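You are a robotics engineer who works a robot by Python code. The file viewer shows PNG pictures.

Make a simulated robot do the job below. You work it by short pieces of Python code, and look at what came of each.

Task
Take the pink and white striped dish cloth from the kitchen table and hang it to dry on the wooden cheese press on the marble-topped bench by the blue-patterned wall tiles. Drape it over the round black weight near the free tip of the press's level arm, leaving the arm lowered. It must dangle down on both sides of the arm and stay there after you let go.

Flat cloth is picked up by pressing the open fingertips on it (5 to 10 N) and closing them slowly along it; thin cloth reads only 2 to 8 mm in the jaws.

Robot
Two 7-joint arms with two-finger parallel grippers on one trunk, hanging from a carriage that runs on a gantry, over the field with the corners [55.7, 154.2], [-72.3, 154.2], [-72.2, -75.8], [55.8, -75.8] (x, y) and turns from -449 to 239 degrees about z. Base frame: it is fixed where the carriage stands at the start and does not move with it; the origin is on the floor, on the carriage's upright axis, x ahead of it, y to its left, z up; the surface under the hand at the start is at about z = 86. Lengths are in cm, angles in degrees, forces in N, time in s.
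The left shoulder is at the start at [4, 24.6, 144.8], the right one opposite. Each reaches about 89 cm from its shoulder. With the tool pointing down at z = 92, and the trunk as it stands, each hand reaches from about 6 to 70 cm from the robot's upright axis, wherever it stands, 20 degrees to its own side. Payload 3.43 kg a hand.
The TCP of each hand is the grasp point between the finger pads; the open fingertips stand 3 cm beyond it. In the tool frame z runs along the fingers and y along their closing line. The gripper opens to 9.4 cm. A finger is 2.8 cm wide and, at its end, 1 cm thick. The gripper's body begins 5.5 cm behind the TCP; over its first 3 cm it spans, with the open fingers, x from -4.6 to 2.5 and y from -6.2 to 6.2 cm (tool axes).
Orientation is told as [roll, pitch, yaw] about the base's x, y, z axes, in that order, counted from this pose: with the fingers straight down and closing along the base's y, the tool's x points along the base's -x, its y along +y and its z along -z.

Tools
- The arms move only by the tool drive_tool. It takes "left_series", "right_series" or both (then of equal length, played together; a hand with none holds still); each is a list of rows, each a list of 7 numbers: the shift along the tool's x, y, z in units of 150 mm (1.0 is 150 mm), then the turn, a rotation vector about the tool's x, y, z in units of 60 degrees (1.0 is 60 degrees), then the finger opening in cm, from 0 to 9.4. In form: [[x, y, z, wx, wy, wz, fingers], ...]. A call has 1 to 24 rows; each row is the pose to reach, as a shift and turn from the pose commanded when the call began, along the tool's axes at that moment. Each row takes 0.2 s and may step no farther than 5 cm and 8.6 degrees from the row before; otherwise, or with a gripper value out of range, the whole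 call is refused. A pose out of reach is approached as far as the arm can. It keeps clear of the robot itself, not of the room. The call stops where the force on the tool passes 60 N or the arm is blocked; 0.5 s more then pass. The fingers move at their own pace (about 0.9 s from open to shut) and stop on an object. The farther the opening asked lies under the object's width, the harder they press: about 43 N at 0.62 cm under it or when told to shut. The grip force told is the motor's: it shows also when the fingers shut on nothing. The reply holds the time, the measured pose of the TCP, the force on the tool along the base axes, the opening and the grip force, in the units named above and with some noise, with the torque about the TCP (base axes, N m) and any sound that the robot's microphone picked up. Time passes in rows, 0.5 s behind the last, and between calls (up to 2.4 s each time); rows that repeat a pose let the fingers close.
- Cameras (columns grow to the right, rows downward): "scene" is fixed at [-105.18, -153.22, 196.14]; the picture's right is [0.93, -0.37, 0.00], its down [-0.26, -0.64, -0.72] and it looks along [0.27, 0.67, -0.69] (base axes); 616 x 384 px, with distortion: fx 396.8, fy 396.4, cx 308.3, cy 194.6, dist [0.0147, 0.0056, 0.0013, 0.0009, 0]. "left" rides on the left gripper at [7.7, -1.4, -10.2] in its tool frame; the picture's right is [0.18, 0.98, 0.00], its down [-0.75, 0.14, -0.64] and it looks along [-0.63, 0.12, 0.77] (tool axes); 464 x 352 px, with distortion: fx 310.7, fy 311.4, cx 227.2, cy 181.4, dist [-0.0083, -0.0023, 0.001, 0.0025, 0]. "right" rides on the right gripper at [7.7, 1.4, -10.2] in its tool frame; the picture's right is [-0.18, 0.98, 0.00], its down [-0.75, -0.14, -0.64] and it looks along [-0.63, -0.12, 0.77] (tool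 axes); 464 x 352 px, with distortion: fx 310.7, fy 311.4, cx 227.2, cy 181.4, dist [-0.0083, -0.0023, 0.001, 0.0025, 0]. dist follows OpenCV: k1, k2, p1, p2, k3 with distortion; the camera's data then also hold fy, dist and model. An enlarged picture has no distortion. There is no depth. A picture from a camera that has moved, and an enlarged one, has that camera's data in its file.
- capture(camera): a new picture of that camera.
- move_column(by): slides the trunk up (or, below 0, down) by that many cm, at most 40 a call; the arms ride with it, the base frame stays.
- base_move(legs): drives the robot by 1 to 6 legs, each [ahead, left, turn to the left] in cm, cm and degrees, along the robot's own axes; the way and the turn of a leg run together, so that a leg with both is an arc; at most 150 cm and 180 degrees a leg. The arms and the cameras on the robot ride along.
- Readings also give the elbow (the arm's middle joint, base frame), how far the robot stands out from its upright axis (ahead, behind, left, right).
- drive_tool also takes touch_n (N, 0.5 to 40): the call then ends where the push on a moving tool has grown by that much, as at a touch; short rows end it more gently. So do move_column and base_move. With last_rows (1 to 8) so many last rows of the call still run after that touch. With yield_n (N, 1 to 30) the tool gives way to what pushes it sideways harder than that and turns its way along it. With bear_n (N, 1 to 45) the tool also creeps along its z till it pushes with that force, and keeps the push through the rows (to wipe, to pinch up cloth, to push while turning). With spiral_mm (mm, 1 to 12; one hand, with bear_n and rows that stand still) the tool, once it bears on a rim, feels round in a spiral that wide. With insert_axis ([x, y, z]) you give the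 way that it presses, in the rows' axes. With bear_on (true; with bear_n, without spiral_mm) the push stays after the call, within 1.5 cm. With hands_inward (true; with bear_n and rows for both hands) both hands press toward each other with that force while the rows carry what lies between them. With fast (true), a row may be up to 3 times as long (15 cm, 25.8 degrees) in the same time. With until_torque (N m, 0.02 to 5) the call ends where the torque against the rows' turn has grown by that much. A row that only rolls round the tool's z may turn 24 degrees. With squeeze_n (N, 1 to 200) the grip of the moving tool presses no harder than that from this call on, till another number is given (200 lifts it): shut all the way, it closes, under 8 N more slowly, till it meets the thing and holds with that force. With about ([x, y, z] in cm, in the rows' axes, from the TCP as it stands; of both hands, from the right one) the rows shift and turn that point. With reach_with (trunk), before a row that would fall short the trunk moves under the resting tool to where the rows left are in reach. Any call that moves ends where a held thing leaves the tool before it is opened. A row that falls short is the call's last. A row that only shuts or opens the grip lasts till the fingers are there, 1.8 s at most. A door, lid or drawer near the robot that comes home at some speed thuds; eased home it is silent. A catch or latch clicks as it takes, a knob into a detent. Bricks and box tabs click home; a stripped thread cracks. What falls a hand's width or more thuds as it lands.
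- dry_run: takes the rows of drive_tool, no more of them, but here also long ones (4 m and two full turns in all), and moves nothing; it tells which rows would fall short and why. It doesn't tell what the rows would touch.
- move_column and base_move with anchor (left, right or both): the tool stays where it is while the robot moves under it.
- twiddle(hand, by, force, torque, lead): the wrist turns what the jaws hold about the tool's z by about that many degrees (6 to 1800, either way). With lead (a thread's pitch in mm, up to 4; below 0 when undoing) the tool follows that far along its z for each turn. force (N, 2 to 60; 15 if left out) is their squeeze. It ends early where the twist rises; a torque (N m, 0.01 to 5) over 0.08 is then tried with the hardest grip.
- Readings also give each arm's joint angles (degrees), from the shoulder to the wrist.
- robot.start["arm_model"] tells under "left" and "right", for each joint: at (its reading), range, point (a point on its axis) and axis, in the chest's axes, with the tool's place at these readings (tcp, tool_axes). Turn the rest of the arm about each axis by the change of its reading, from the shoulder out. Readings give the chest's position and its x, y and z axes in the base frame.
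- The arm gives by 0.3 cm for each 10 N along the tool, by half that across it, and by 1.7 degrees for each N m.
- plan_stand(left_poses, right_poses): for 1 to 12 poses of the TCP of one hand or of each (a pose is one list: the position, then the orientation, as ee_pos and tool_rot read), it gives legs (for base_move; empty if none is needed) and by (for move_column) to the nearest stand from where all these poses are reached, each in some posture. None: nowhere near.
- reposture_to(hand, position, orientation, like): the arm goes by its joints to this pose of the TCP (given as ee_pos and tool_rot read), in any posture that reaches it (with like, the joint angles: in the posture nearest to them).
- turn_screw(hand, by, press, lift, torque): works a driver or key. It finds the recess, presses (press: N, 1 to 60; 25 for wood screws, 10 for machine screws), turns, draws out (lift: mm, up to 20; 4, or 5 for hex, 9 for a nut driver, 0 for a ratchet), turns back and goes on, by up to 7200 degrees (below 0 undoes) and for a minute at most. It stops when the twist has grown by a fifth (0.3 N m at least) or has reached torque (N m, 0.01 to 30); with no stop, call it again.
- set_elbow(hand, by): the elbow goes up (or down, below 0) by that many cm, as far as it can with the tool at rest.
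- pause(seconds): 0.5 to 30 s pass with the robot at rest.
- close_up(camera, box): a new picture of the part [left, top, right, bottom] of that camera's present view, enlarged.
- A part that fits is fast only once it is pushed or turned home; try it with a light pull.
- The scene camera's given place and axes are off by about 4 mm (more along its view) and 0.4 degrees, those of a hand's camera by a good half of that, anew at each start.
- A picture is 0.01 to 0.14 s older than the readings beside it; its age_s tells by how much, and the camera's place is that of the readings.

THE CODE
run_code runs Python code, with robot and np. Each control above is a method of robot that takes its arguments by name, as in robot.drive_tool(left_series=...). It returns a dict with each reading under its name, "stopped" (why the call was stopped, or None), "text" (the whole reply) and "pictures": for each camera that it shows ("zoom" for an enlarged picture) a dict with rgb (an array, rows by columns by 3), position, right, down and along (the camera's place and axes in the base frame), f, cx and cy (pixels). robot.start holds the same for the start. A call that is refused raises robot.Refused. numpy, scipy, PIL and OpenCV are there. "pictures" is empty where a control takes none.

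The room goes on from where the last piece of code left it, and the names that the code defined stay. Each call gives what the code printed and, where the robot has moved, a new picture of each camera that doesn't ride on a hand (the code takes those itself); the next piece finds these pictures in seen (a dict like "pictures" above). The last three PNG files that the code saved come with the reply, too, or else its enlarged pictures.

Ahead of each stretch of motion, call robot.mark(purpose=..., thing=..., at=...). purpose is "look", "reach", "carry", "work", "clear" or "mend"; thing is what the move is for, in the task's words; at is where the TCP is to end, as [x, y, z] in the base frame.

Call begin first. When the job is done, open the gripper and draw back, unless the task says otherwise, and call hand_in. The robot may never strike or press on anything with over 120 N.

Request:
begin()

```text
The code runs in /workdir/runs/start0.
t: 0.0
left_ee_pos: [46.33, -0.76, 107.45]
left_tool_rot: [0.0, -0.1, 0.0]
left_wrist_force: [0.5, 0.6, -0.1]
left_torque: [0.0, -0.02, -0.03]
left_opening: 9.41
left_gripper_force: 0.0
left_joint angles: [19.7, -8.5, -32.9, 93.2, 9.1, -114.6, 25.4]
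left_elbow: [17.67, 17.59, 114.27]
right_ee_pos: [33.77, -45.57, 112.0]
right_tool_rot: [-0.1, 0.0, 0.0]
right_wrist_force: [-0.2, 1.6, 0.3]
right_torque: [-0.01, 0.0, -0.01]
right_opening: 9.39
right_gripper_force: 0.0
right_joint angles: [36.0, 85.8, -45.1, 117.9, -83.6, -7.3, 120.2]
right_elbow: [8.85, -58.27, 142.32]
trunk travel left (down, up): [-60.1, 18.0]
robot x, y, heading: [-0.11, -0.13, -0.1]
stands out: [51.5, 9.4, 31.1, 65.3]
chest position: [-0.06, -0.01, 144.77]
chest axes: [[1.0, 0.0, 0.0], [0.0, 1.0, 0.0], [0.0, 0.0, 1.0]]
at 0 s; pictures: scene
```

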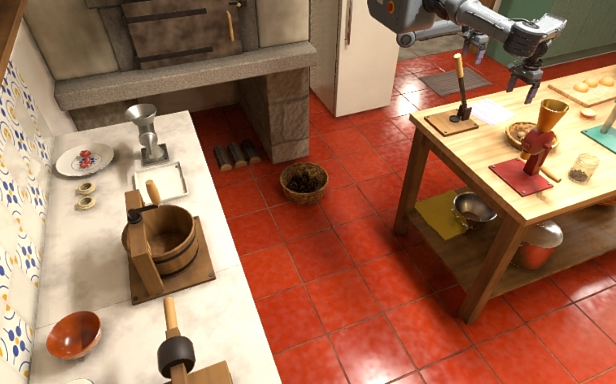

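```python
from PIL import Image
print(robot.start.keys())
print(robot.start['arm_model'])
def save(p,name,scale=1):
    im=Image.fromarray(np.asarray(p['rgb']).astype(np.uint8))
    if scale!=1: im=im.resize((int(im.width*scale),int(im.height*scale)),Image.LANCZOS)
    im.save(name)
r=robot.capture(camera='left'); L0=r['pictures']['left']; save(L0,'l0.png',2)
r=robot.capture(camera='right'); R0=r['pictures']['right']; save(R0,'r0.png',2)
r=robot.capture(camera='scene'); S0=r['pictures']['scene']; save(S0,'s0.png',2)
for p in (L0,R0,S0): print({k:v for k,v in p.items() if k!='rgb'})
```

```text
dict_keys(['stopped', 'text', 't', 'left_ee_pos', 'left_tool_rot', 'left_wrist_force', 'left_torque', 'left_opening', 'left_gripper_force', 'left_joint angles', 'left_elbow', 'right_ee_pos', 'right_tool_rot', 'right_wrist_force', 'right_torque', 'right_opening', 'right_gripper_force', 'right_joint angles', 'right_elbow', 'trunk travel left (down, up)', 'robot x, y, heading', 'stands out', 'chest position', 'chest axes', 'pictures', 'arm_model'])
{'left': {'at': [19.72, -8.54, -32.88, 93.24, 9.09, -114.61, 25.39], 'range': [[-66.0, 170.0], [-23.0, 147.0], [-147.0, 147.0], [2.0, 144.0], [-84.0, 84.0], [-115.0, 115.0], [-172.0, 172.0]], 'point': [[4.0, 17.32, 0.0], [4.0, 24.62, 0.0], [7.39, 23.11, -9.46], [17.69, 17.91, -30.41], [39.91, 2.41, -21.61], [46.32, -0.63, -18.36], [46.33, -0.63, -23.86]], 'axis': [[0.0, -1.0, 0.0], [0.9413, 0.0, 0.3375], [-0.3337, 0.1485, 0.9309], [-0.5532, -0.8305, -0.0658], [-0.3764, 0.1786, 0.9091], [-0.4288, -0.9034, 0.0], [-0.0001, 0.0, 1.0]], 'slides': [False, False, False, False, False, False, False], 'tcp': [46.33, -0.63, -37.36], 'tool_axes': [[-1.0, 0.0001, -0.0001], [0.0001, 1.0, 0.0], [0.0001, 0.0, -1.0]]}, 'right': {'at': [35.98, 85.76, -45.08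, 117.87, -83.65, -7.3, 120.23], 'range': [[-66.0, 170.0], [-23.0, 147.0], [-147.0, 147.0], [2.0, 144.0], [-84.0, 84.0], [-115.0, 115.0], [-172.0, 172.0]], 'point': [[4.0, -17.32, 0.0], [4.0, -24.62, 0.0], [4.44, -34.75, -0.61], [8.56, -58.24, -2.52], [34.22, -46.42, -6.04], [33.72, -45.57, -13.79], [33.72, -45.57, -19.29]], 'axis': [[0.0, -1.0, 0.0], [-0.8092, 0.0, -0.5875], [0.0435, -0.9973, -0.0599], [0.1593, -0.0522, 0.9858], [0.4995, -0.8571, -0.1261], [0.864, 0.5036, -0.0007], [-0.0002, -0.0011, -1.0]], 'slides': [False, False, False, False, False, False, False], 'tcp': [33.72, -45.59, -32.79], 'tool_axes': [[-1.0, -0.0002, 0.0002], [-0.0002, 1.0, -0.0011], [-0.0002, -0.0011, -1.0]]}}
{'position': array([ 38.62,  -2.06, 117.63]), 'right': array([-1.836e-01,  9.830e-01, -3.000e-04]), 'down': array([0.7538, 0.141 , 0.6418]), 'along': array([ 0.6309,  0.1176, -0.7669]), 'f': 310.7, 'cx': 227.2, 'cy': 181.4, 'fy': 311.4, 'dist': array([-0.0083, -0.0023,  0.001 ,  0.0025,  0.    ]), 'model': 'radial', 'age_s': 0.111}
{'position': array([ 25.99, -44.17, 122.3 ]), 'right': array([ 1.844e-01,  9.828e-01, -6.000e-04]), 'down': array([ 0.7534, -0.1409,  0.6422]), 'along': array([ 0.6311, -0.1188, -0.7665]), 'f': 310.7, 'cx': 227.2, 'cy': 181.4, 'fy': 311.4, 'dist': array([-0.0083, -0.0023,  0.001 ,  0.0025,  0.    ]), 'model': 'radial', 'age_s': 0.12}
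{'position': array([-105.18, -153.22,  196.14]), 'right': array([ 0.9278, -0.373 ,  0.    ]), 'down': array([-0.2583, -0.6425, -0.7215]), 'along': array([ 0.2691,  0.6694, -0.6924]), 'f': 396.8, 'cx': 308.3, 'cy': 194.6, 'fy': 396.4, 'dist': array([0.0147, 0.0056, 0.0013, 0.0009, 0.    ]), 'model': 'radial', 'age_s': 0.119}
at 0 s; pictures: l0.png, r0.png, s0.png
```

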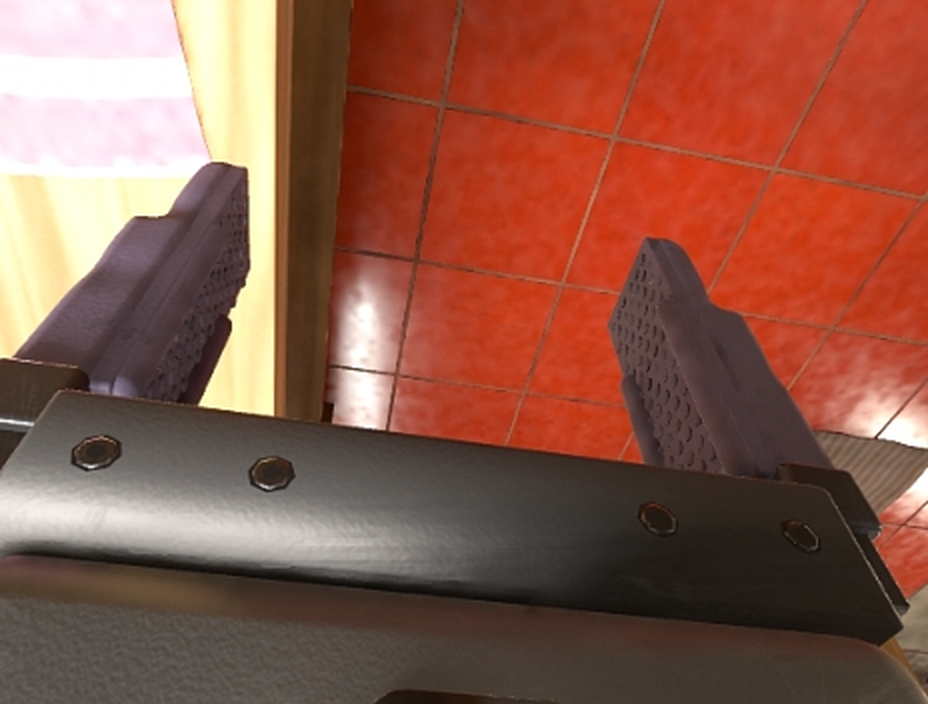

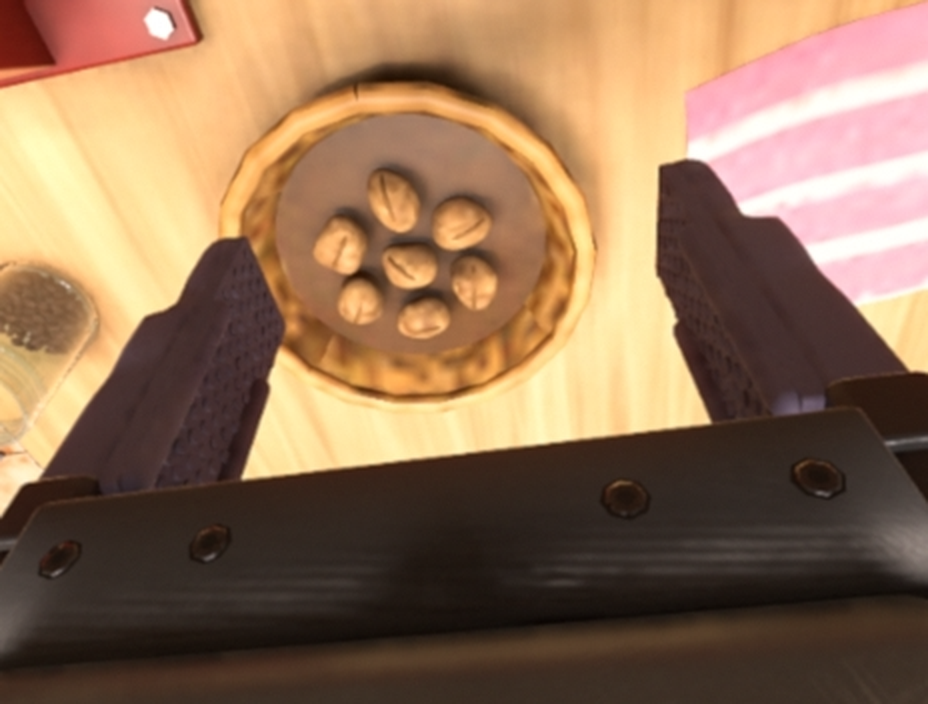

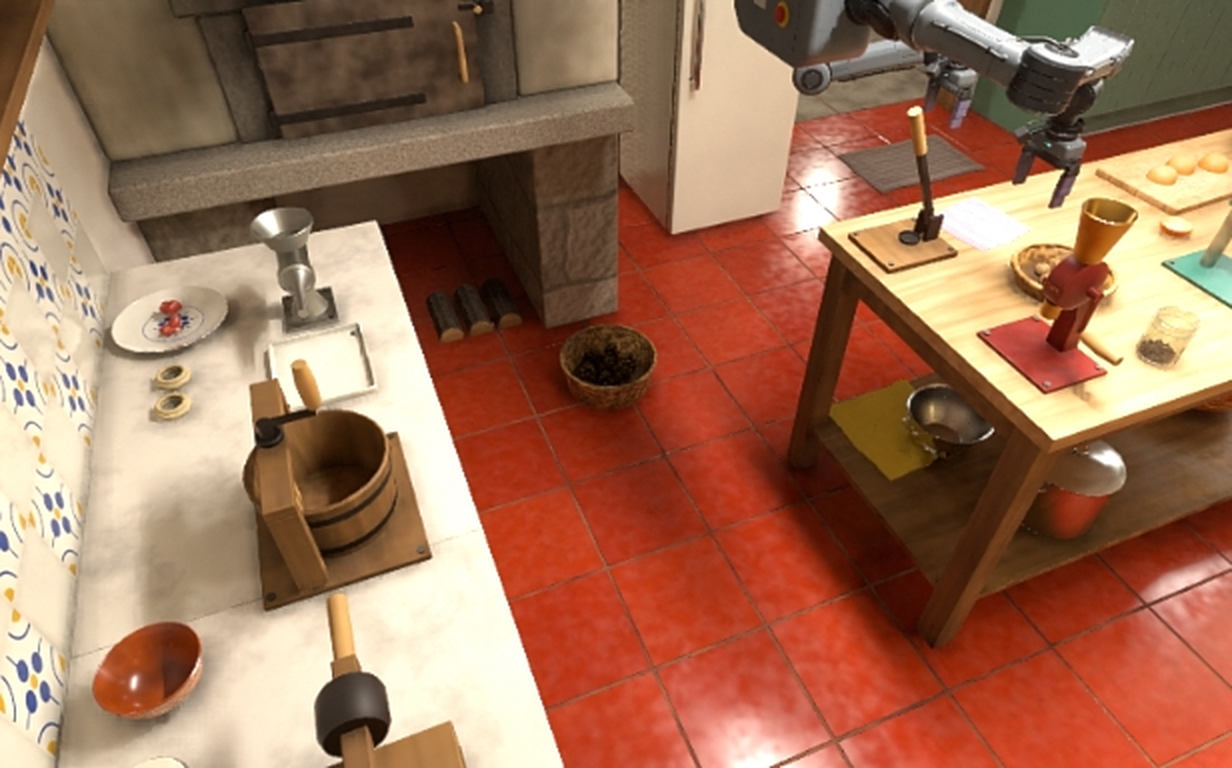

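```python
Z1=robot.close_up(camera='scene',box=[420,40,560,150])['pictures']['zoom']; save(Z1,'z1.png',2)
Z2=robot.close_up(camera='scene',box=[120,280,260,384])['pictures']['zoom']; save(Z2,'z2.png',2)
Z3=robot.close_up(camera='scene',box=[455,85,525,135])['pictures']['zoom']; save(Z3,'z3.png',2)
for p in (Z1,Z2,Z3): print(p['rgb'].shape,{k:v for k,v in p.items() if k!='rgb'})
```

```text
(385, 616, 3) {'position': array([-105.18, -153.22,  196.14]), 'right': array([ 0.9278, -0.373 ,  0.    ]), 'down': array([-0.2583, -0.6425, -0.7215]), 'along': array([ 0.2691,  0.6694, -0.6924]), 'f': 1390.7, 'cx': -324.5, 'cy': 541.0, 'age_s': 0.119}
(385, 616, 3) {'position': array([-105.18, -153.22,  196.14]), 'right': array([ 0.9278, -0.373 ,  0.    ]), 'down': array([-0.2583, -0.6425, -0.7215]), 'along': array([ 0.2691,  0.6694, -0.6924]), 'f': 1475.8, 'cx': 746.5, 'cy': -316.3, 'age_s': 0.119}
(385, 616, 3) {'position': array([-105.18, -153.22,  196.14]), 'right': array([ 0.9278, -0.373 ,  0.    ]), 'down': array([-0.2583, -0.6425, -0.7215]), 'along': array([ 0.2691,  0.6694, -0.6924]), 'f': 3056.9, 'cx': -1084.3, 'cy': 843.1, 'age_s': 0.119}
at 0 s; pictures: z1.png, z2.png, z3.png
```

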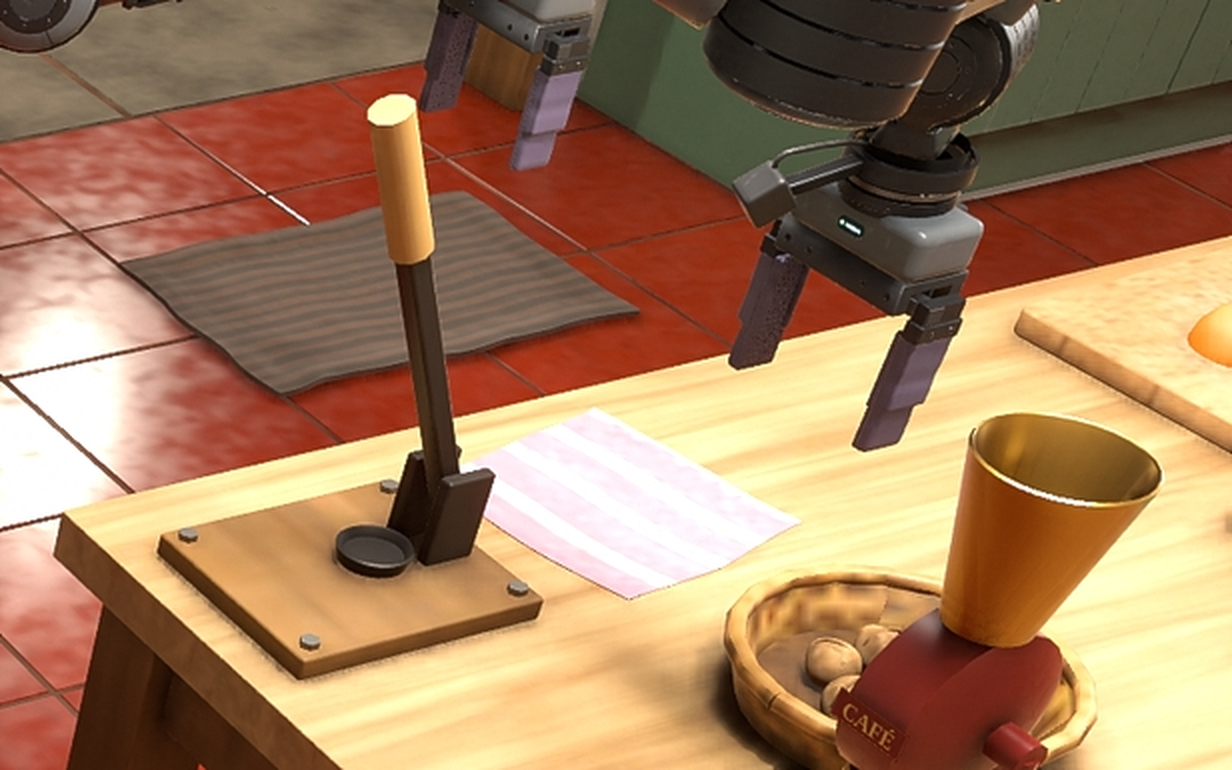

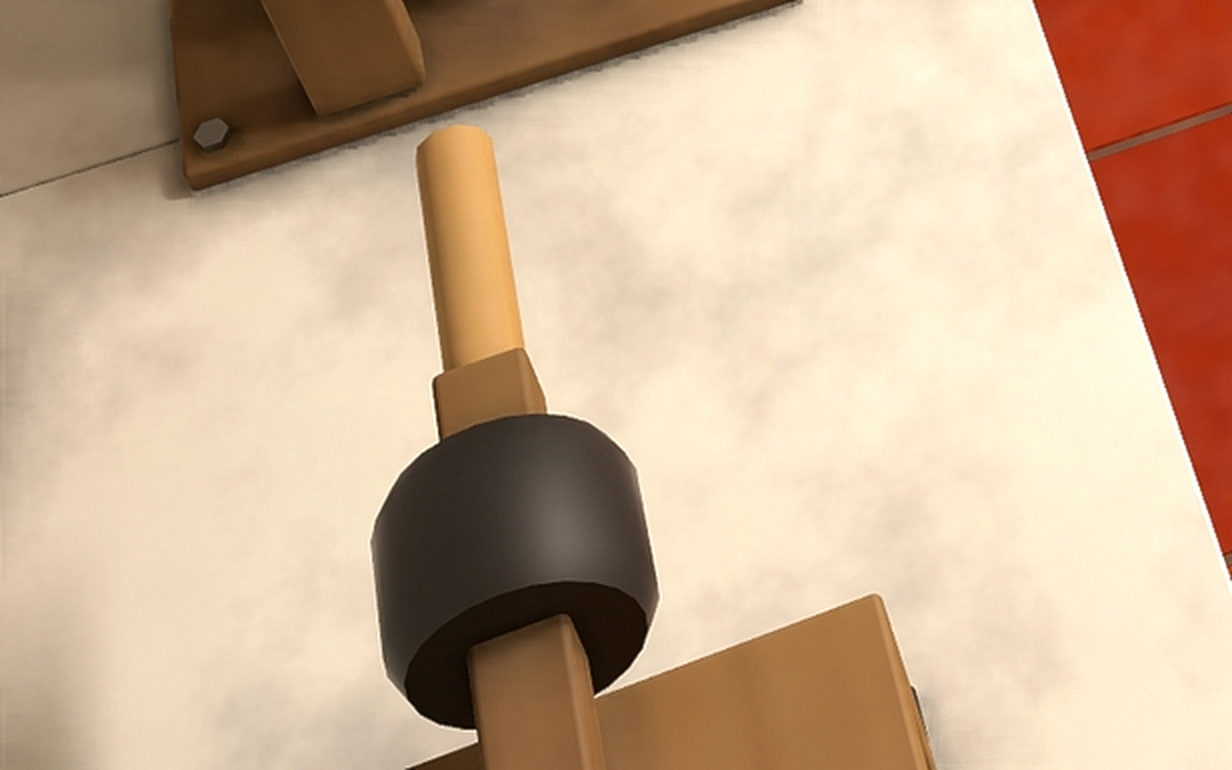

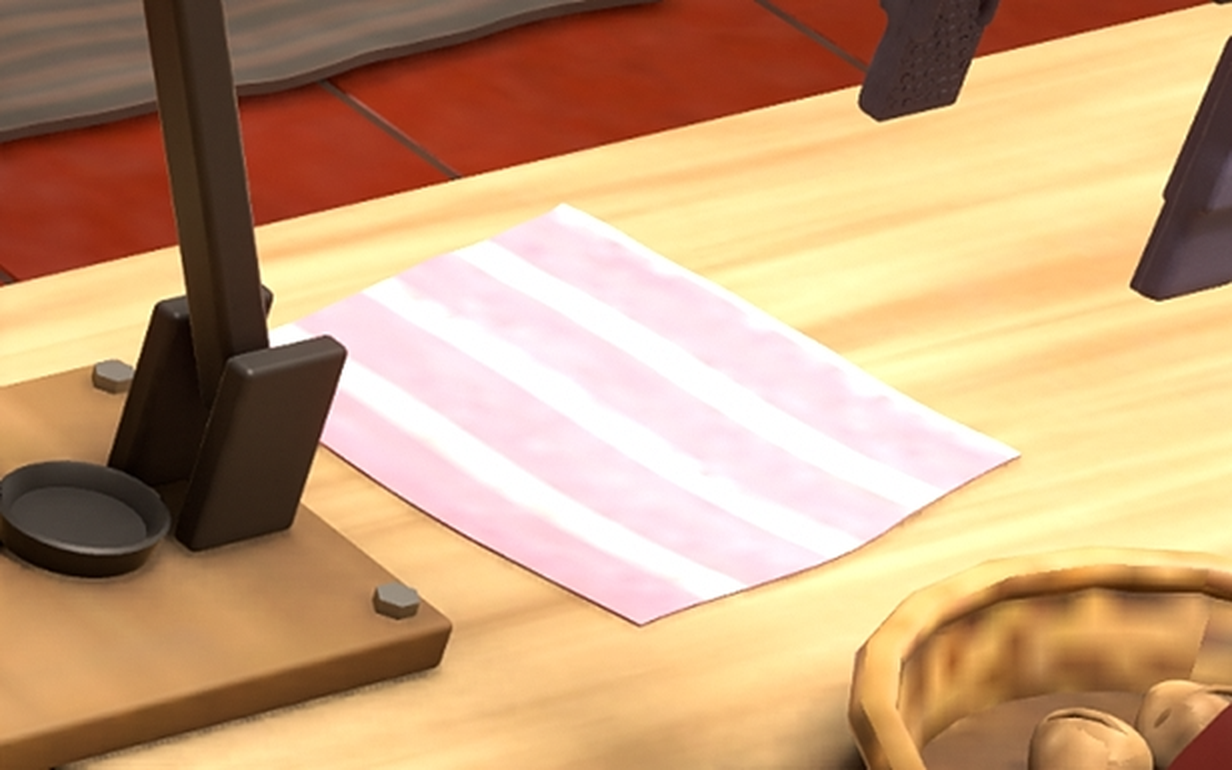

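```python
import cv2
np.set_printoptions(precision=2,suppress=True)
def ray(p,u,v,scale=1):
    u=(u+0.5)/scale-0.5; v=(v+0.5)/scale-0.5
    K=np.array([[p['f'],0,p['cx']],[0,p.get('fy',p['f']),p['cy']],[0,0,1.]])
    d=np.array(p['dist'],float) if p.get('dist') is not None else np.zeros(5)
    x,y=cv2.undistortPoints(np.array([[[u,v]]],float),K,d)[0,0]
    r=np.array(p['along'])+x*np.array(p['right'])+y*np.array(p['down'])
    return np.array(p['position'],float),r/np.linalg.norm(r)
def onz(p,u,v,z,scale=2):
    o,r=ray(p,u,v,scale); return o+r*(z-o[2])/r[2]
def tri(*rs):
    A=np.zeros((3,3));b=np.zeros(3)
    for o,r in rs:
        M=np.eye(3)-np.outer(r,r);A+=M;b+=M@o
    X=np.linalg.solve(A,b)
    return X,[round(float(np.linalg.norm(np.cross(X-o,r))),2) for o,r in rs]
def proj(p,X,scale=2):
    d=np.array(X,float)-p['position']
    c=np.array([d@p['right'],d@p['down'],d@p['along']])
    K=np.array([[p['f'],0,p['cx']],[0,p.get('fy',p['f']),p['cy']],[0,0,1.]])
    dd=np.array(p['dist'],float) if p.get('dist') is not None else np.zeros(5)
    uv=cv2.projectPoints(c.reshape(1,3),np.zeros(3),np.zeros(3),K,dd)[0][0,0]
    return (uv+0.5)*scale-0.5
print('cloth scene',[onz(Z3,*uv,86) for uv in [(563,204),(1020,456),(640,625),(272,333),(322,442)]])
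print('cloth right',[onz(R0,*uv,86) for uv in [(687,92),(858,303)]])
print('cloth left',[onz(L0,*uv,86) for uv in [(209,165),(0,172),(172,0)]])
print(tri(ray(Z3,1020,456,2),ray(R0,687,92,2)))
print('table edge left',onz(L0,278,0,86),onz(L0,275,400,86))
print('table corner',onz(Z1,63,514,86),onz(S0,1052,442,86))
print('nutcracker base',[onz(Z1,*uv,88) for uv in [(160,538),(302,662),(542,600)]])
for z in (110,115,120,125): print('handle top',z,onz(Z1,392,108,z))
for z in (80,86,90,95):
    print('bench',z,[onz(S0,*uv,z) for uv in [(377,221),(563,767),(108,274),(58,767)]])
for z in (100,105,110,115,120,125,130):
    print(z,'weight',onz(Z2,515,570,z),'tip',onz(Z2,455,140,z),'arm',onz(Z2,535,768,z),np.linalg.norm(onz(Z2,374,590,z)-onz(Z2,655,560,z)))
```

```text
cloth scene [array([ 53.66, -13.03,  86.  ]), array([ 56.84, -31.59,  86.  ]), array([ 38.56, -34.82,  86.  ]), array([ 38.86, -16.17,  86.  ]), array([ 36.07, -22.33,  86.  ])]
cloth right [array([ 38.84, -33.43,  86.  ]), array([ 55.63, -20.89,  86.  ])]
cloth left [array([ 53.67, -12.44,  86.  ]), array([ 56.05, -23.51,  86.  ]), array([ 46.12, -13.62,  86.  ])]
(array([ 37.34, -40.57,  97.6 ]), [4.53, 4.53])
table edge left [45.28 -8.92 86.  ] [70.24 -8.98 86.  ]
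table corner [  7.85 -10.66  86.  ] [  7.63 -90.    86.  ]
nutcracker base [array([ 10.46, -18.47,  88.  ]), array([ 10.73, -34.75,  88.  ]), array([ 30.37, -34.79,  88.  ])]
handle top 110 [ 33.29  -5.29 110.  ]
handle top 115 [ 25.25 -13.87 115.  ]
handle top 120 [ 17.22 -22.46 120.  ]
handle top 125 [  9.18 -31.05 125.  ]
bench 80 [array([-95.8 ,  44.81,  80.  ]), array([ -95.78, -109.34,   80.  ]), array([-161.62,   44.73,   80.  ]), array([-161.27,  -82.48,   80.  ])]
bench 86 [array([-96.28,  34.58,  86.  ]), array([ -96.26, -111.61,   86.  ]), array([-158.7,   34.5,   86. ]), array([-158.37,  -86.13,   86.  ])]
bench 90 [array([-96.61,  27.76,  90.  ]), array([ -96.59, -113.12,   90.  ]), array([-156.76,   27.69,   90.  ]), array([-156.44,  -88.57,   90.  ])]
bench 95 [array([-97.01,  19.23,  95.  ]), array([ -96.99, -115.01,   95.  ]), array([-154.33,   19.16,   95.  ]), array([-154.03,  -91.62,   95.  ])]
100 weight [-119.19 -101.42  100.  ] tip [-118.81  -84.2   100.  ] arm [-119.56 -108.08  100.  ] 9.084412581131915
105 weight [-118.46 -104.11  105.  ] tip [-118.1   -87.79  105.  ] arm [-118.81 -110.43  105.  ] 8.611955093034755
110 weight [-117.73 -106.81  110.  ] tip [-117.39  -91.38  110.  ] arm [-118.06 -112.78  110.  ] 8.139497604937604
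115 weight [-117.  -109.5  115. ] tip [-116.68  -94.97  115.  ] arm [-117.31 -115.13  115.  ] 7.667040116840462
120 weight [-116.27 -112.2   120.  ] tip [-115.97  -98.56  120.  ] arm [-116.57 -117.47  120.  ] 7.19458262874332
125 weight [-115.54 -114.89  125.  ] tip [-115.26 -102.15  125.  ] arm [-115.82 -119.82  125.  ] 6.722125140646183
130 weight [-114.82 -117.58  130.  ] tip [-114.56 -105.74  130.  ] arm [-115.07 -122.17  130.  ] 6.249667652549027
at 0 s; pictures: none, as the robot has not moved
```

```python
print('C',tri(ray(Z3,640,625,2),ray(R0,687,92,2)))
Z4=robot.close_up(camera='scene',box=[340,0,616,200])['pictures']['zoom']; save(Z4,'z4.png',2)
Z5=robot.close_up(camera='scene',box=[0,150,330,384])['pictures']['zoom']; save(Z5,'z5.png',2)
Z6=robot.close_up(camera='right',box=[264,0,464,170])['pictures']['zoom']; save(Z6,'z6.png',2)
```

```text
C (array([ 39.44, -33.51,  85.11]), [0.44, 0.44])
at 0 s; pictures: z4.png, z5.png, z6.png
```

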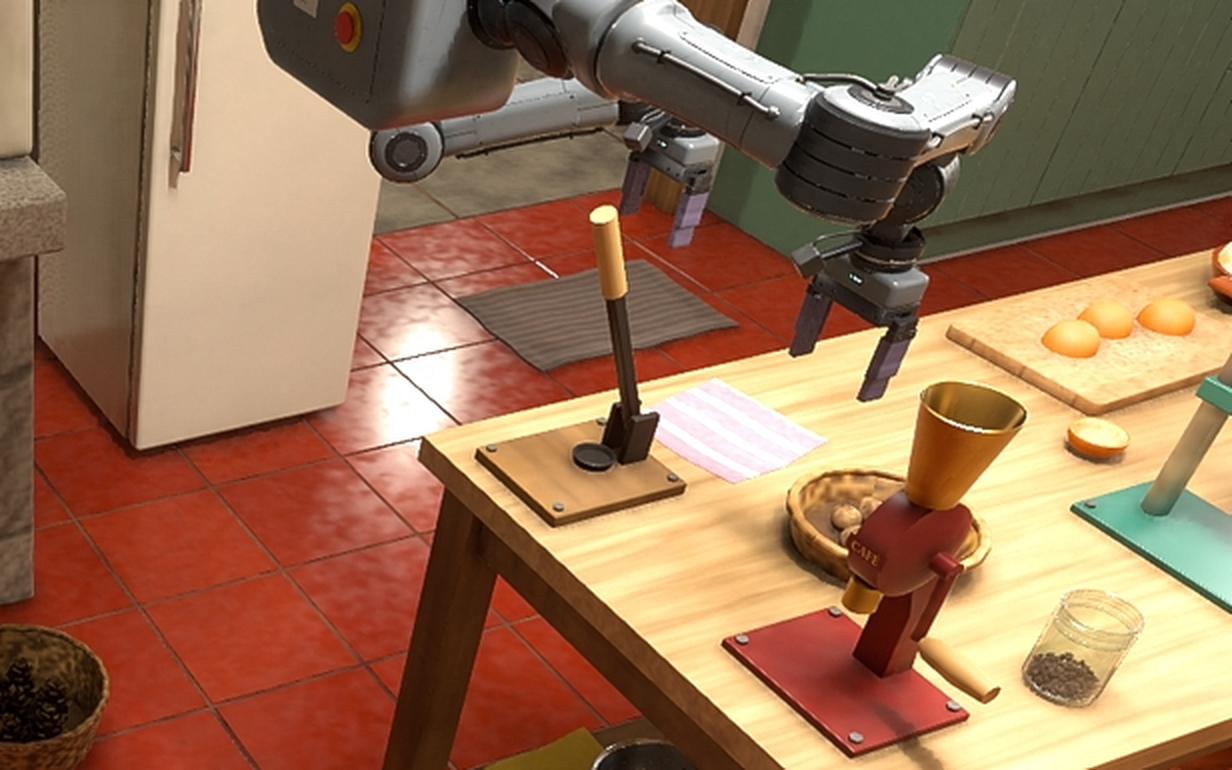

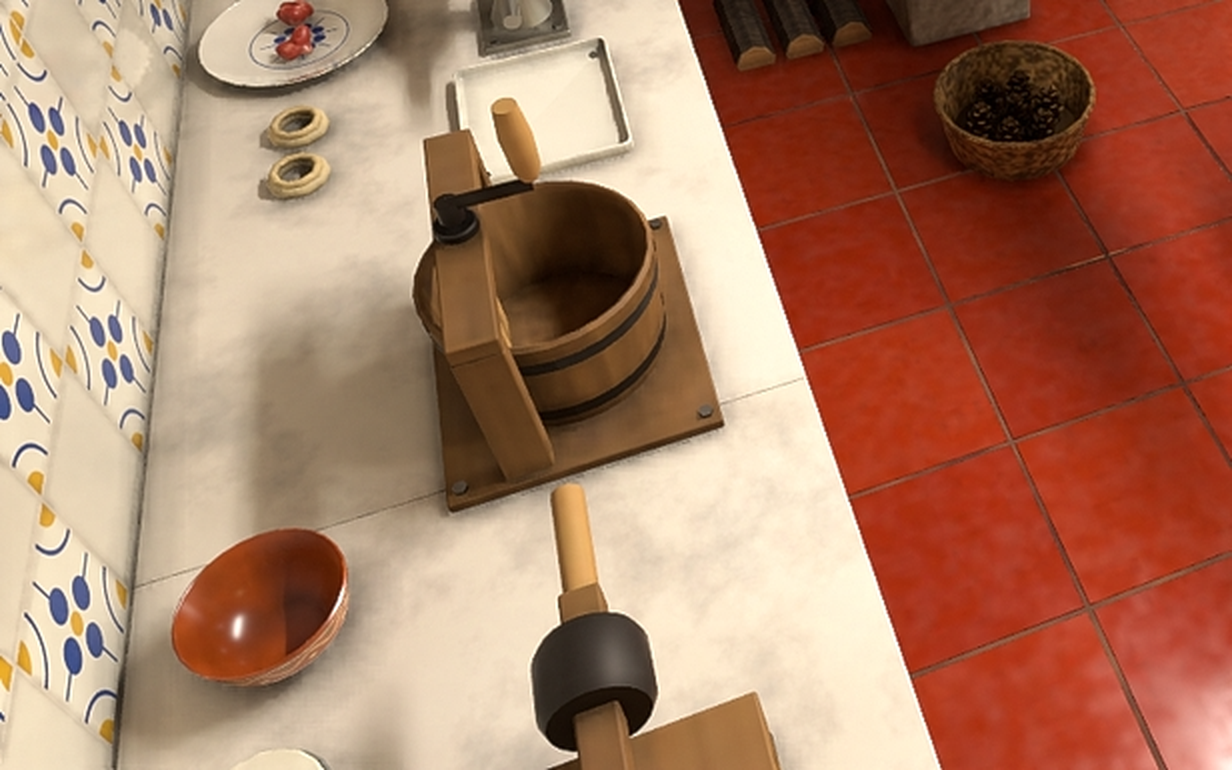

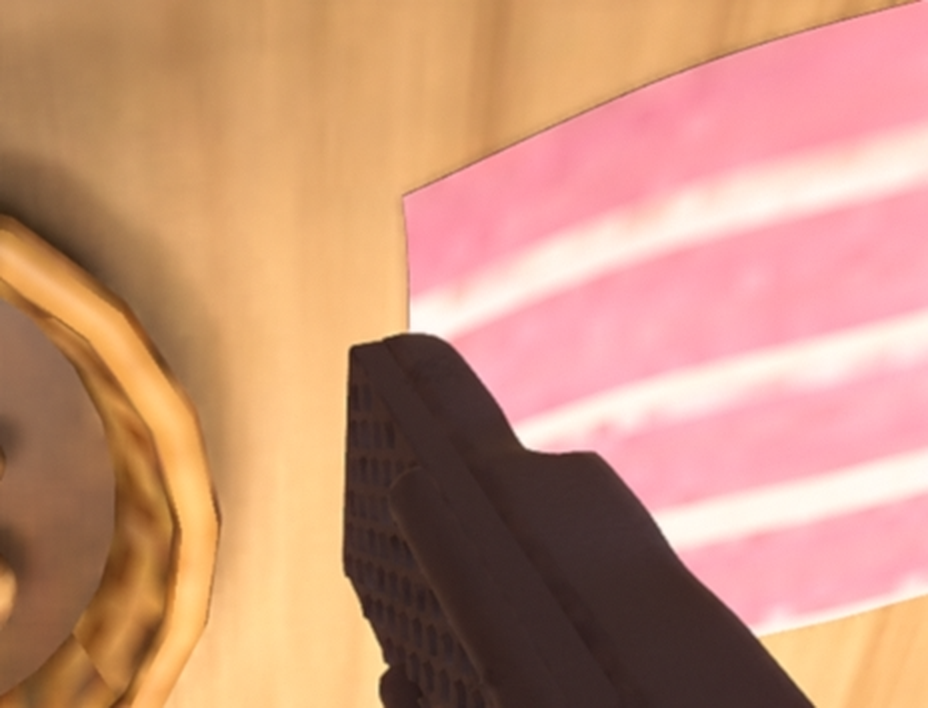

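```python
from scipy.spatial.transform import Rotation as Rot, Slerp
from scipy.interpolate import CubicSpline
R00=np.diag([-1.,1,-1])
def Rm(rpy): return Rot.from_euler('xyz',rpy,degrees=True).as_matrix()@R00
def rows_from(p0,rpy0,poses):
    Rs=Rm(rpy0); out=[]
    for p,rpy,g in poses:
        d=Rs.T@(np.array(p,float)-np.array(p0,float))/15.
        w=Rot.from_matrix(Rs.T@Rm(rpy)).as_rotvec(degrees=True)/60.
        out.append([float(v) for v in (*d,*w,g)])
    return out
def path(keys,n,ease=True):
    # keys: list of (pos,rpy,grip); smooth spline through them
    K=np.array([[*p,*r,g] for p,r,g in keys],float)
    seg=np.maximum(np.linalg.norm(np.diff(K[:,:3],axis=0),axis=1),np.linalg.norm(np.diff(K[:,3:6],axis=0),axis=1)*0.3)+1e-6
    s=np.r_[0,np.cumsum(seg)];s/=s[-1]
    from scipy.interpolate import PchipInterpolator
    f=PchipInterpolator(s,K,axis=0)
    t=np.arange(1,n+1)/n
    if ease: t=0.5*t+0.5*(3*t**2-2*t**3)
    return [(v[:3],v[3:6],float(np.clip(v[6],0,9.4))) for v in f(t)]
def show(r):
    for k in ('stopped','t','right_ee_pos','right_tool_rot','right_wrist_force','right_opening','right_gripper_force','right_joint angles','right_elbow','left_ee_pos','left_elbow','robot x, y, heading','chest position','stands out','trunk travel left (down, up)'):
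        print(k,r.get(k))
print('bracket',onz(Z1,423,565,87.5),onz(Z1,470,556,87.5))
print('mill base',[onz(Z4,*uv,87) for uv in [(723,640),(850,755),(968,714)]], 'col',onz(Z4,885,665,87))
for z in (110,115,120): print('hopper',z,onz(Z4,972,407,z))
print('juicer',onz(Z4,1072,505,87),onz(Z4,1157,508,87))
print('churn base',[onz(Z5,*uv,88) for uv in [(449,507),(723,422),(666,217)]])
for z in (110,115,120,125,130): print('crank',z,onz(Z5,503,103,z),onz(Z5,452,205,z))
print('basket rim',onz(R0,595,260,91),onz(R0,400,85,91))
A=np.array([53.7,-12.5]);C=np.array([38.9,-33.35])
dg=(A-C)/np.linalg.norm(A-C);yaw=np.degrees(np.arctan2(dg[1],dg[0]))-90
G=C+dg*4.7
print(np.linalg.norm(A-C),yaw,G)
st=robot.start
p0=st['right_ee_pos'];r0=st['right_tool_rot']
P=path([(p0,r0,9.4),([G[0]-1.2,G[1]-2.5,100],[0,0,yaw*0.85],5.6),([*G,93],[0,0,yaw],4.8)],10)
rows=rows_from(p0,r0,P)
print(robot.dry_run(right_series=rows)['text'])
```

```text
bracket [ 26.12 -27.63  87.5 ] [ 29.9  -27.93  87.5 ]
mill base [array([ 15.24, -60.11,  87.  ]), array([ 14.89, -79.83,  87.  ]), array([ 31.01, -79.6 ,  87.  ])] col [ 28.79 -70.16  87.  ]
hopper 110 [ 40.45 -58.48 110.  ]
hopper 115 [ 32.   -63.98 115.  ]
hopper 120 [ 23.54 -69.48 120.  ]
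juicer [ 72.89 -55.21  87.  ] [ 82.09 -59.6   87.  ]
churn base [array([-130.97,  -73.24,   88.  ]), array([-105.37,  -73.46,   88.  ]), array([-105.39,  -43.85,   88.  ])]
crank 110 [-117.36  -44.7   110.  ] [-123.1   -57.35  110.  ]
crank 115 [-116.65  -51.    115.  ] [-122.06  -62.92  115.  ]
crank 120 [-115.94  -57.3   120.  ] [-121.02  -68.48  120.  ]
crank 125 [-115.24  -63.6   125.  ] [-119.98  -74.05  125.  ]
crank 130 [-114.53  -69.9   130.  ] [-118.94  -79.61  130.  ]
basket rim [ 45.62 -39.66  91.  ] [ 34.21 -48.42  91.  ]
25.568779790987293 -35.36835681780736 [ 41.62 -29.52]
every row is in reach
at 0 s; pictures: scene
```

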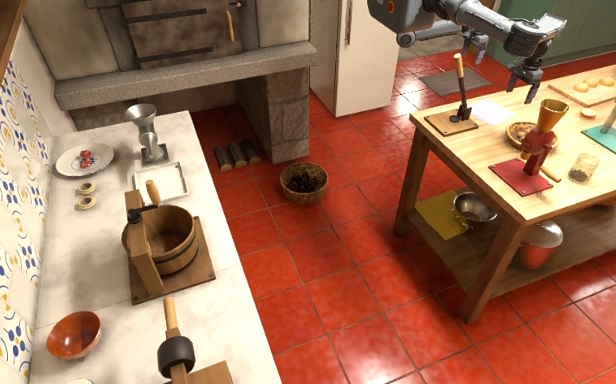

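```python
robot.mark(purpose='reach',thing='pink and white striped dish cloth',at=[float(G[0]),float(G[1]),89.0])
P=path([(p0,r0,9.4),([G[0]-1.2,G[1]-2.5,99],[0,0,yaw*0.85],5.6),([*G,92],[0,0,yaw],4.8)],11)
r=robot.drive_tool(right_series=rows_from(p0,r0,P)); show(r)
cmd=(P[-1][0].copy(),P[-1][1].copy())
R1=robot.capture(camera='right')['pictures']['right']; save(R1,'r1.png',2)
Z=robot.close_up(camera='scene',box=[440,70,540,140])['pictures']['zoom']; save(Z,'z.png',2)
```

```text
stopped None
t 2.7
right_ee_pos [41.56, -29.46, 91.99]
right_tool_rot [0.3, -0.1, -35.3]
right_wrist_force [0.2, 0.7, 0.4]
right_opening 4.89
right_gripper_force 0.0
right_joint angles [51.0, 49.7, -82.6, 91.4, -66.0, -24.6, 159.9]
right_elbow [22.89, -48.24, 129.67]
left_ee_pos [46.32, -0.77, 107.44]
left_elbow [17.67, 17.59, 114.27]
robot x, y, heading [-0.11, -0.13, -0.1]
chest position [-0.07, -0.02, 144.73]
stands out [51.5, 9.4, 31.1, 55.9]
trunk travel left (down, up) [-60.1, 18.0]
at 3 s; pictures: scene, r1.png, z.png
```

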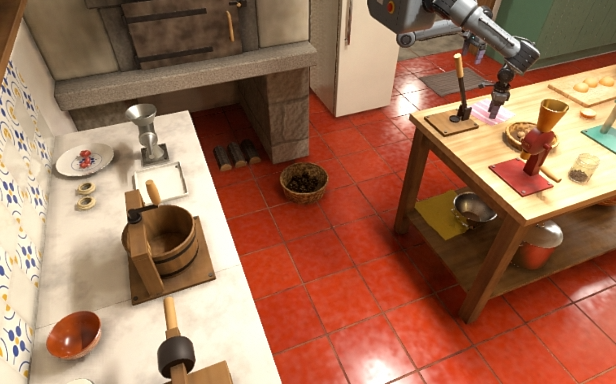

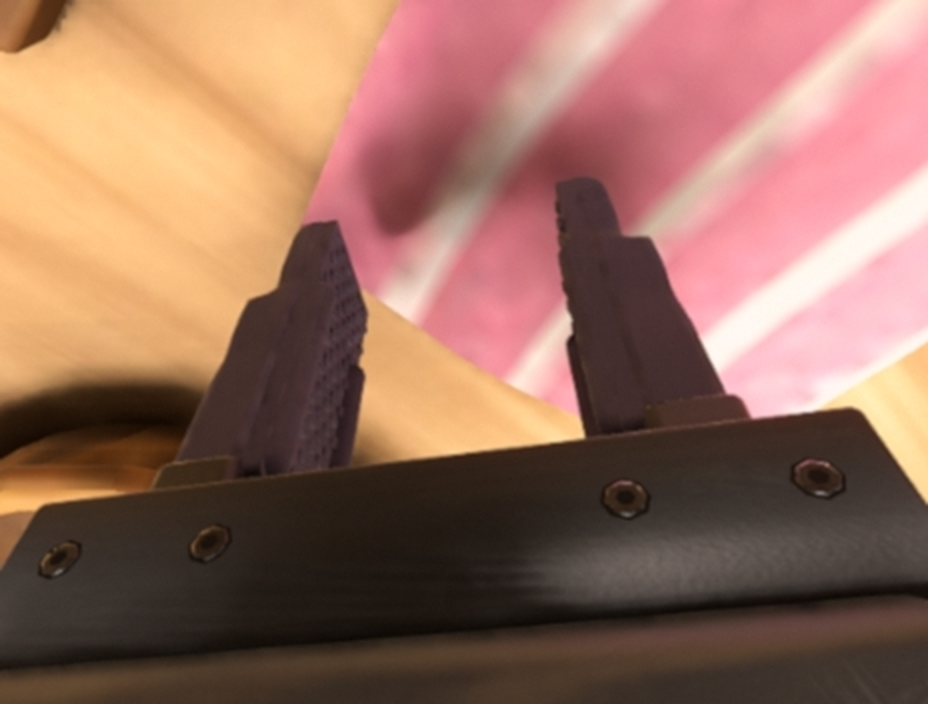

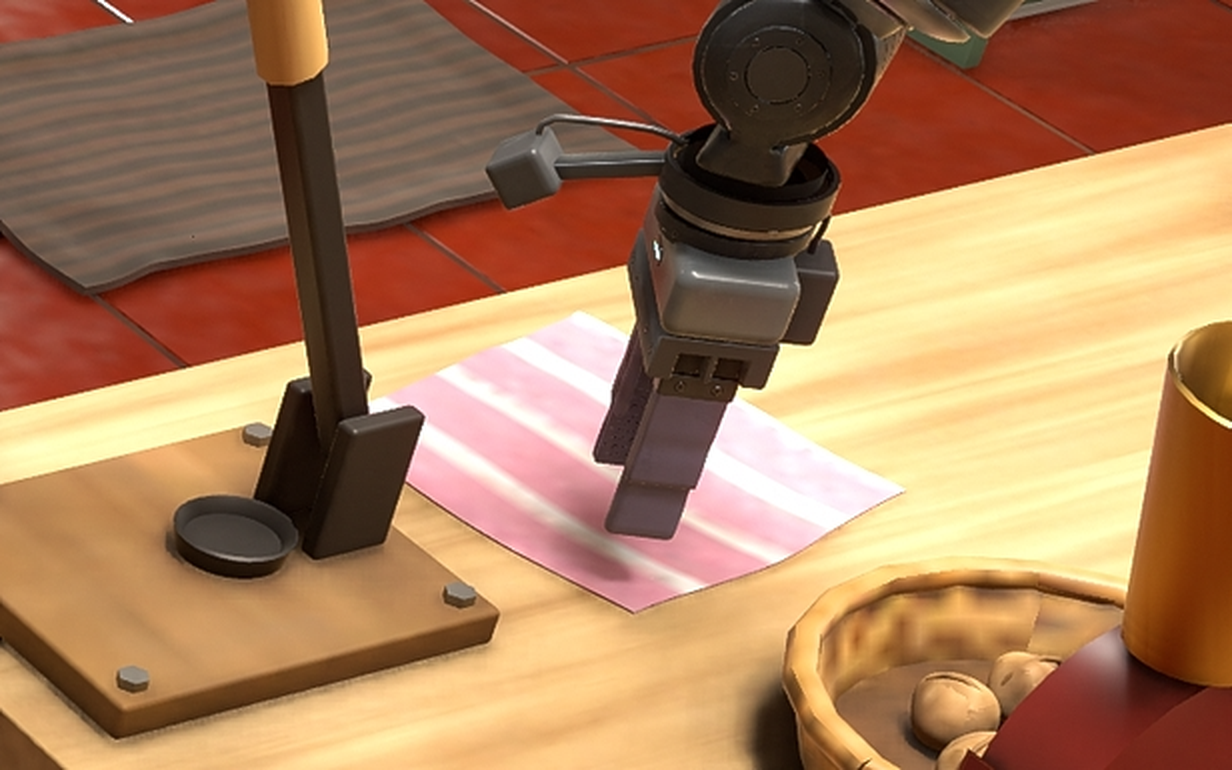

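```python
def isect(a,b,c,d):
    l1=np.cross([*a,1],[*b,1]);l2=np.cross([*c,1],[*d,1]);x=np.cross(l1,l2);return x[:2]/x[2]
c=isect((350,105),(304,218),(366,291),(470,361));print(c)
print(tri(ray(R1,*c,2),ray(R0,687,92,2),ray(Z6,403,196,2)))
for z in (85.5,86,86.3):
    Cc=onz(R1,*c,z);print(z,Cc,(G-Cc[:2])@dg,np.cross(dg,G-Cc[:2]))
```

```text
[294.01 242.54]
(array([ 38.82, -33.53,  86.1 ]), [0.0, 0.06, 0.06])
85.5 [ 38.92 -33.89  85.5 ] 5.122948719395715 0.32868614997444245
86 [ 38.83 -33.59  86.  ] 4.931024222429112 0.08268417958633911
86.3 [ 38.78 -33.41  86.3 ] 4.815869524249146 -0.06491700264652467
at 3 s; pictures: none, as the robot has not moved
```

```python
rows=[[0,0,d/15,0,0,0,4.8] for d in (0.6,1.2,1.8,2.3,2.6,2.8,3.0,3.2,3.4,3.6)]
r=robot.drive_tool(right_series=rows,touch_n=4); show(r)
if r['stopped'] and r['right_ee_pos'][2]<89.8:
    rows=[[0,0,0,0,0,0,float(g)] for g in [4.8,4.8]+list(np.linspace(4.4,1.2,9))+[0,0,0]]
    r=robot.drive_tool(right_series=rows,bear_n=8); print(r['text'])
R2=robot.capture(camera='right')['pictures']['right']; save(R2,'r2.png',2)
Z=robot.close_up(camera='scene',box=[440,70,540,140])['pictures']['zoom']; save(Z,'z.png',2)
```

```text
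stopped stopped in row 8 (right hand): the force on the tool changed by as much as was asked; the commanded pose now lies on the row's line, as far along as the tool got
t 4.9
right_ee_pos [41.61, -29.64, 89.21]
right_tool_rot [-0.1, 0.0, -35.2]
right_wrist_force [0.5, 0.0, 0.8]
right_opening 4.74
right_gripper_force 0.0
right_joint angles [49.9, 47.6, -85.0, 86.6, -61.7, -24.2, 156.8]
right_elbow [23.44, -47.48, 128.7]
left_ee_pos [46.33, -0.76, 107.44]
left_elbow [17.5, 17.84, 114.4]
robot x, y, heading [-0.11, -0.13, -0.1]
chest position [-0.09, -0.12, 144.84]
stands out [51.5, 9.4, 31.1, 54.8]
trunk travel left (down, up) [-60.2, 17.9]
t: 14.7
left_ee_pos: [46.38, -0.81, 107.46]
left_tool_rot: [0.0, -0.1, 0.0]
left_wrist_force: [0.2, -0.4, 0.0]
left_mean force: [-0.08, 0.03, 0.05]
left_torque: [0.0, 0.01, 0.02]
left_opening: 9.41
left_gripper_force: 0.0
left_joint angles: [19.7, -8.5, -32.9, 93.2, 9.1, -114.5, 25.4]
left_elbow: [17.5, 17.84, 114.4]
right_ee_pos: [41.65, -29.67, 89.24]
right_tool_rot: [0.2, -0.3, -35.4]
right_wrist_force: [1.3, -0.8, 5.9]
right_mean force: [-0.17, -0.58, 7.87]
right_torque: [-0.03, 0.02, -0.02]
right_opening: 0.26
right_gripper_force: 5.3
right_joint angles: [49.4, 47.7, -84.5, 86.6, -61.4, -24.4, 156.5]
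right_elbow: [23.14, -47.64, 128.95]
right joints allow a turn about the tool's z of: [20.0, -350.0]
trunk travel left (down, up): [-60.2, 17.9]
robot x, y, heading: [-0.11, -0.13, -0.1]
stands out: [51.5, 9.4, 31.1, 54.9]
chest position: [-0.05, -0.15, 144.84]
chest axes: [[1.0, 0.0, 0.0005], [0.0, 1.0, -0.0003], [-0.0005, 0.0003, 1.0]]
at 15 s; pictures: scene, r2.png, z.png
```

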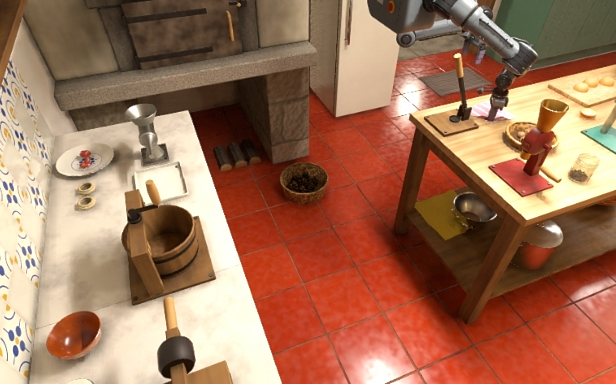

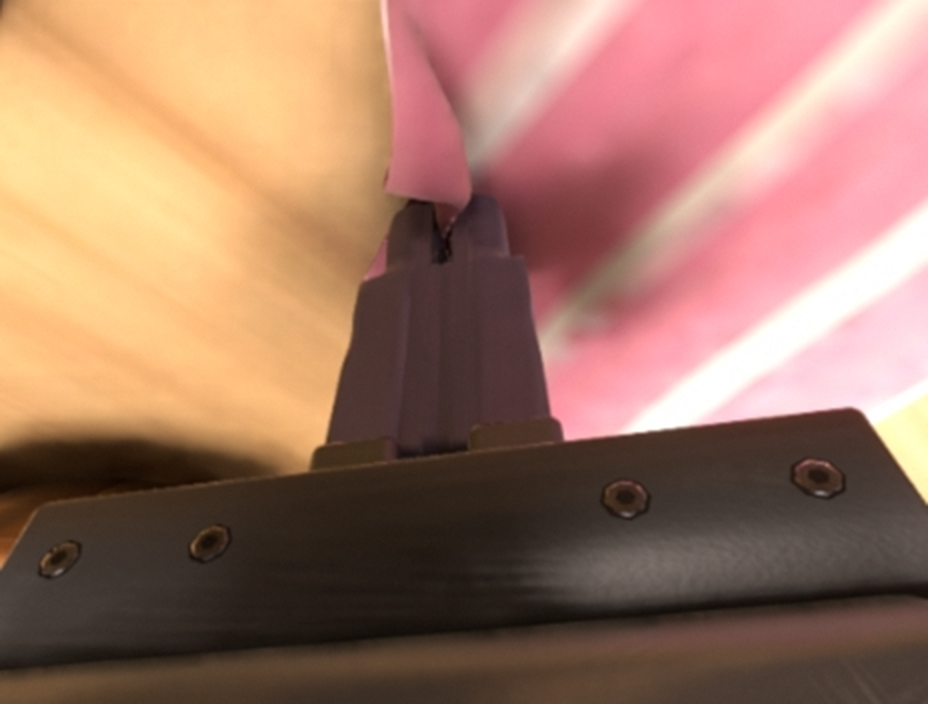

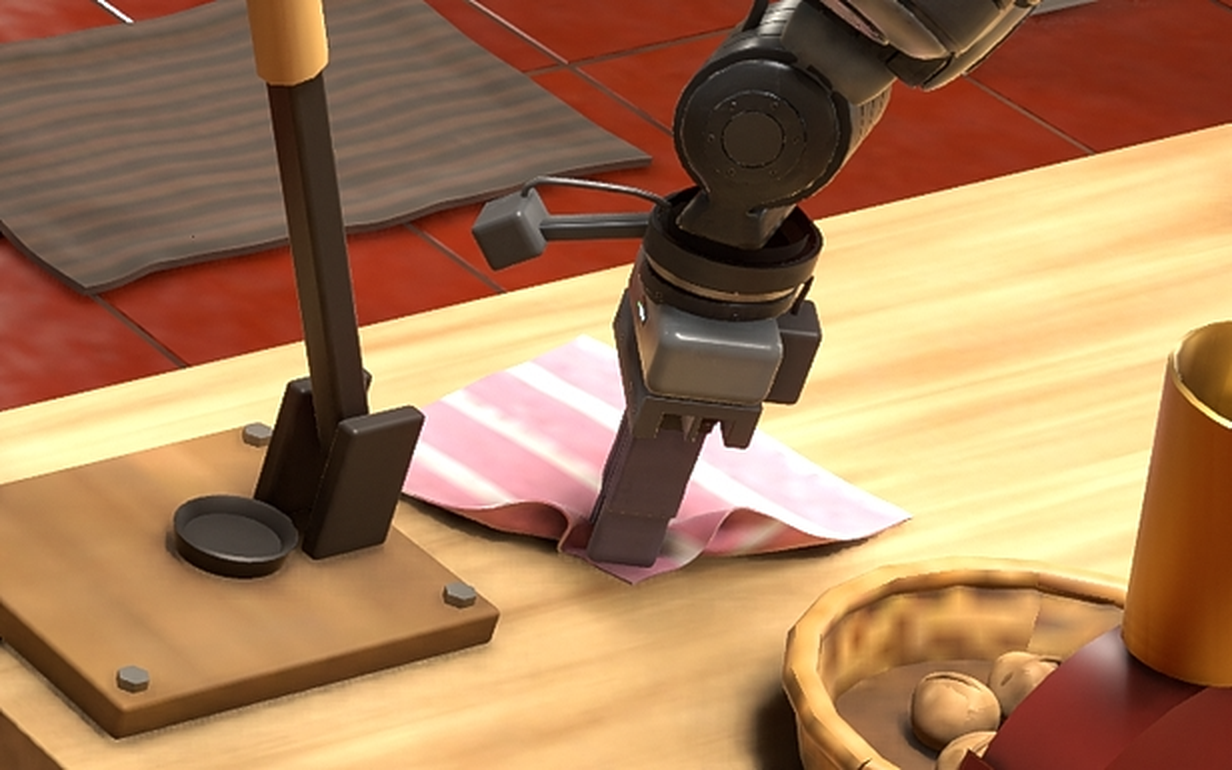

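```python
for z in (140,150,160,170,180): print('shelf',z,onz(S0,45,0,z),onz(S0,0,170,z))
for X in [(-78,-119,107),(-78,-119,125),(-85,-119,125),(-117,-107,125),(-117,-107,140),(-125,-107,118),(-100,-95,135),(-100,-95,115),(-128,-75,155)]: print(X,proj(S0,X))
Z=robot.close_up(camera='scene',box=[0,0,160,100])['pictures']['zoom']; save(Z,'z.png',2)
print(robot.plan_stand(right_poses=[[-100,-107,130,0,0,-90],[-117,-107,125,0,0,-90],[-126,-107,116,0,0,-90],[-126,-107,130,0,0,-90]])['text'])
```

```text
shelf 140 [-149.12   52.23  140.  ] [-147.75  -24.37  140.  ]
shelf 150 [-141.29   15.64  150.  ] [-140.17  -47.32  150.  ]
shelf 160 [-133.47  -20.96  160.  ] [-132.59  -70.27  160.  ]
shelf 170 [-125.64  -57.56  170.  ] [-125.    -93.22  170.  ]
shelf 180 [-117.81  -94.15  180.  ] [-117.42 -116.18  180.  ]
(-78, -119, 107) [725.12 695.49]
(-78, -119, 125) [741.85 613.03]
(-85, -119, 125) [678.27 636.95]
(-117, -107, 125) [325.46 645.05]
(-117, -107, 140) [280.19 555.41]
(-125, -107, 118) [260.42 708.34]
(-100, -95, 135) [454.78 441.23]
(-100, -95, 115) [477.97 552.56]
(-128, -75, 155) [ 78.91 233.35]
legs: [[-71.91, -52.5, 0.0], [0.0, 0.0, -30.0]]
by: 0.0
at 15 s; pictures: scene, z.png
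```

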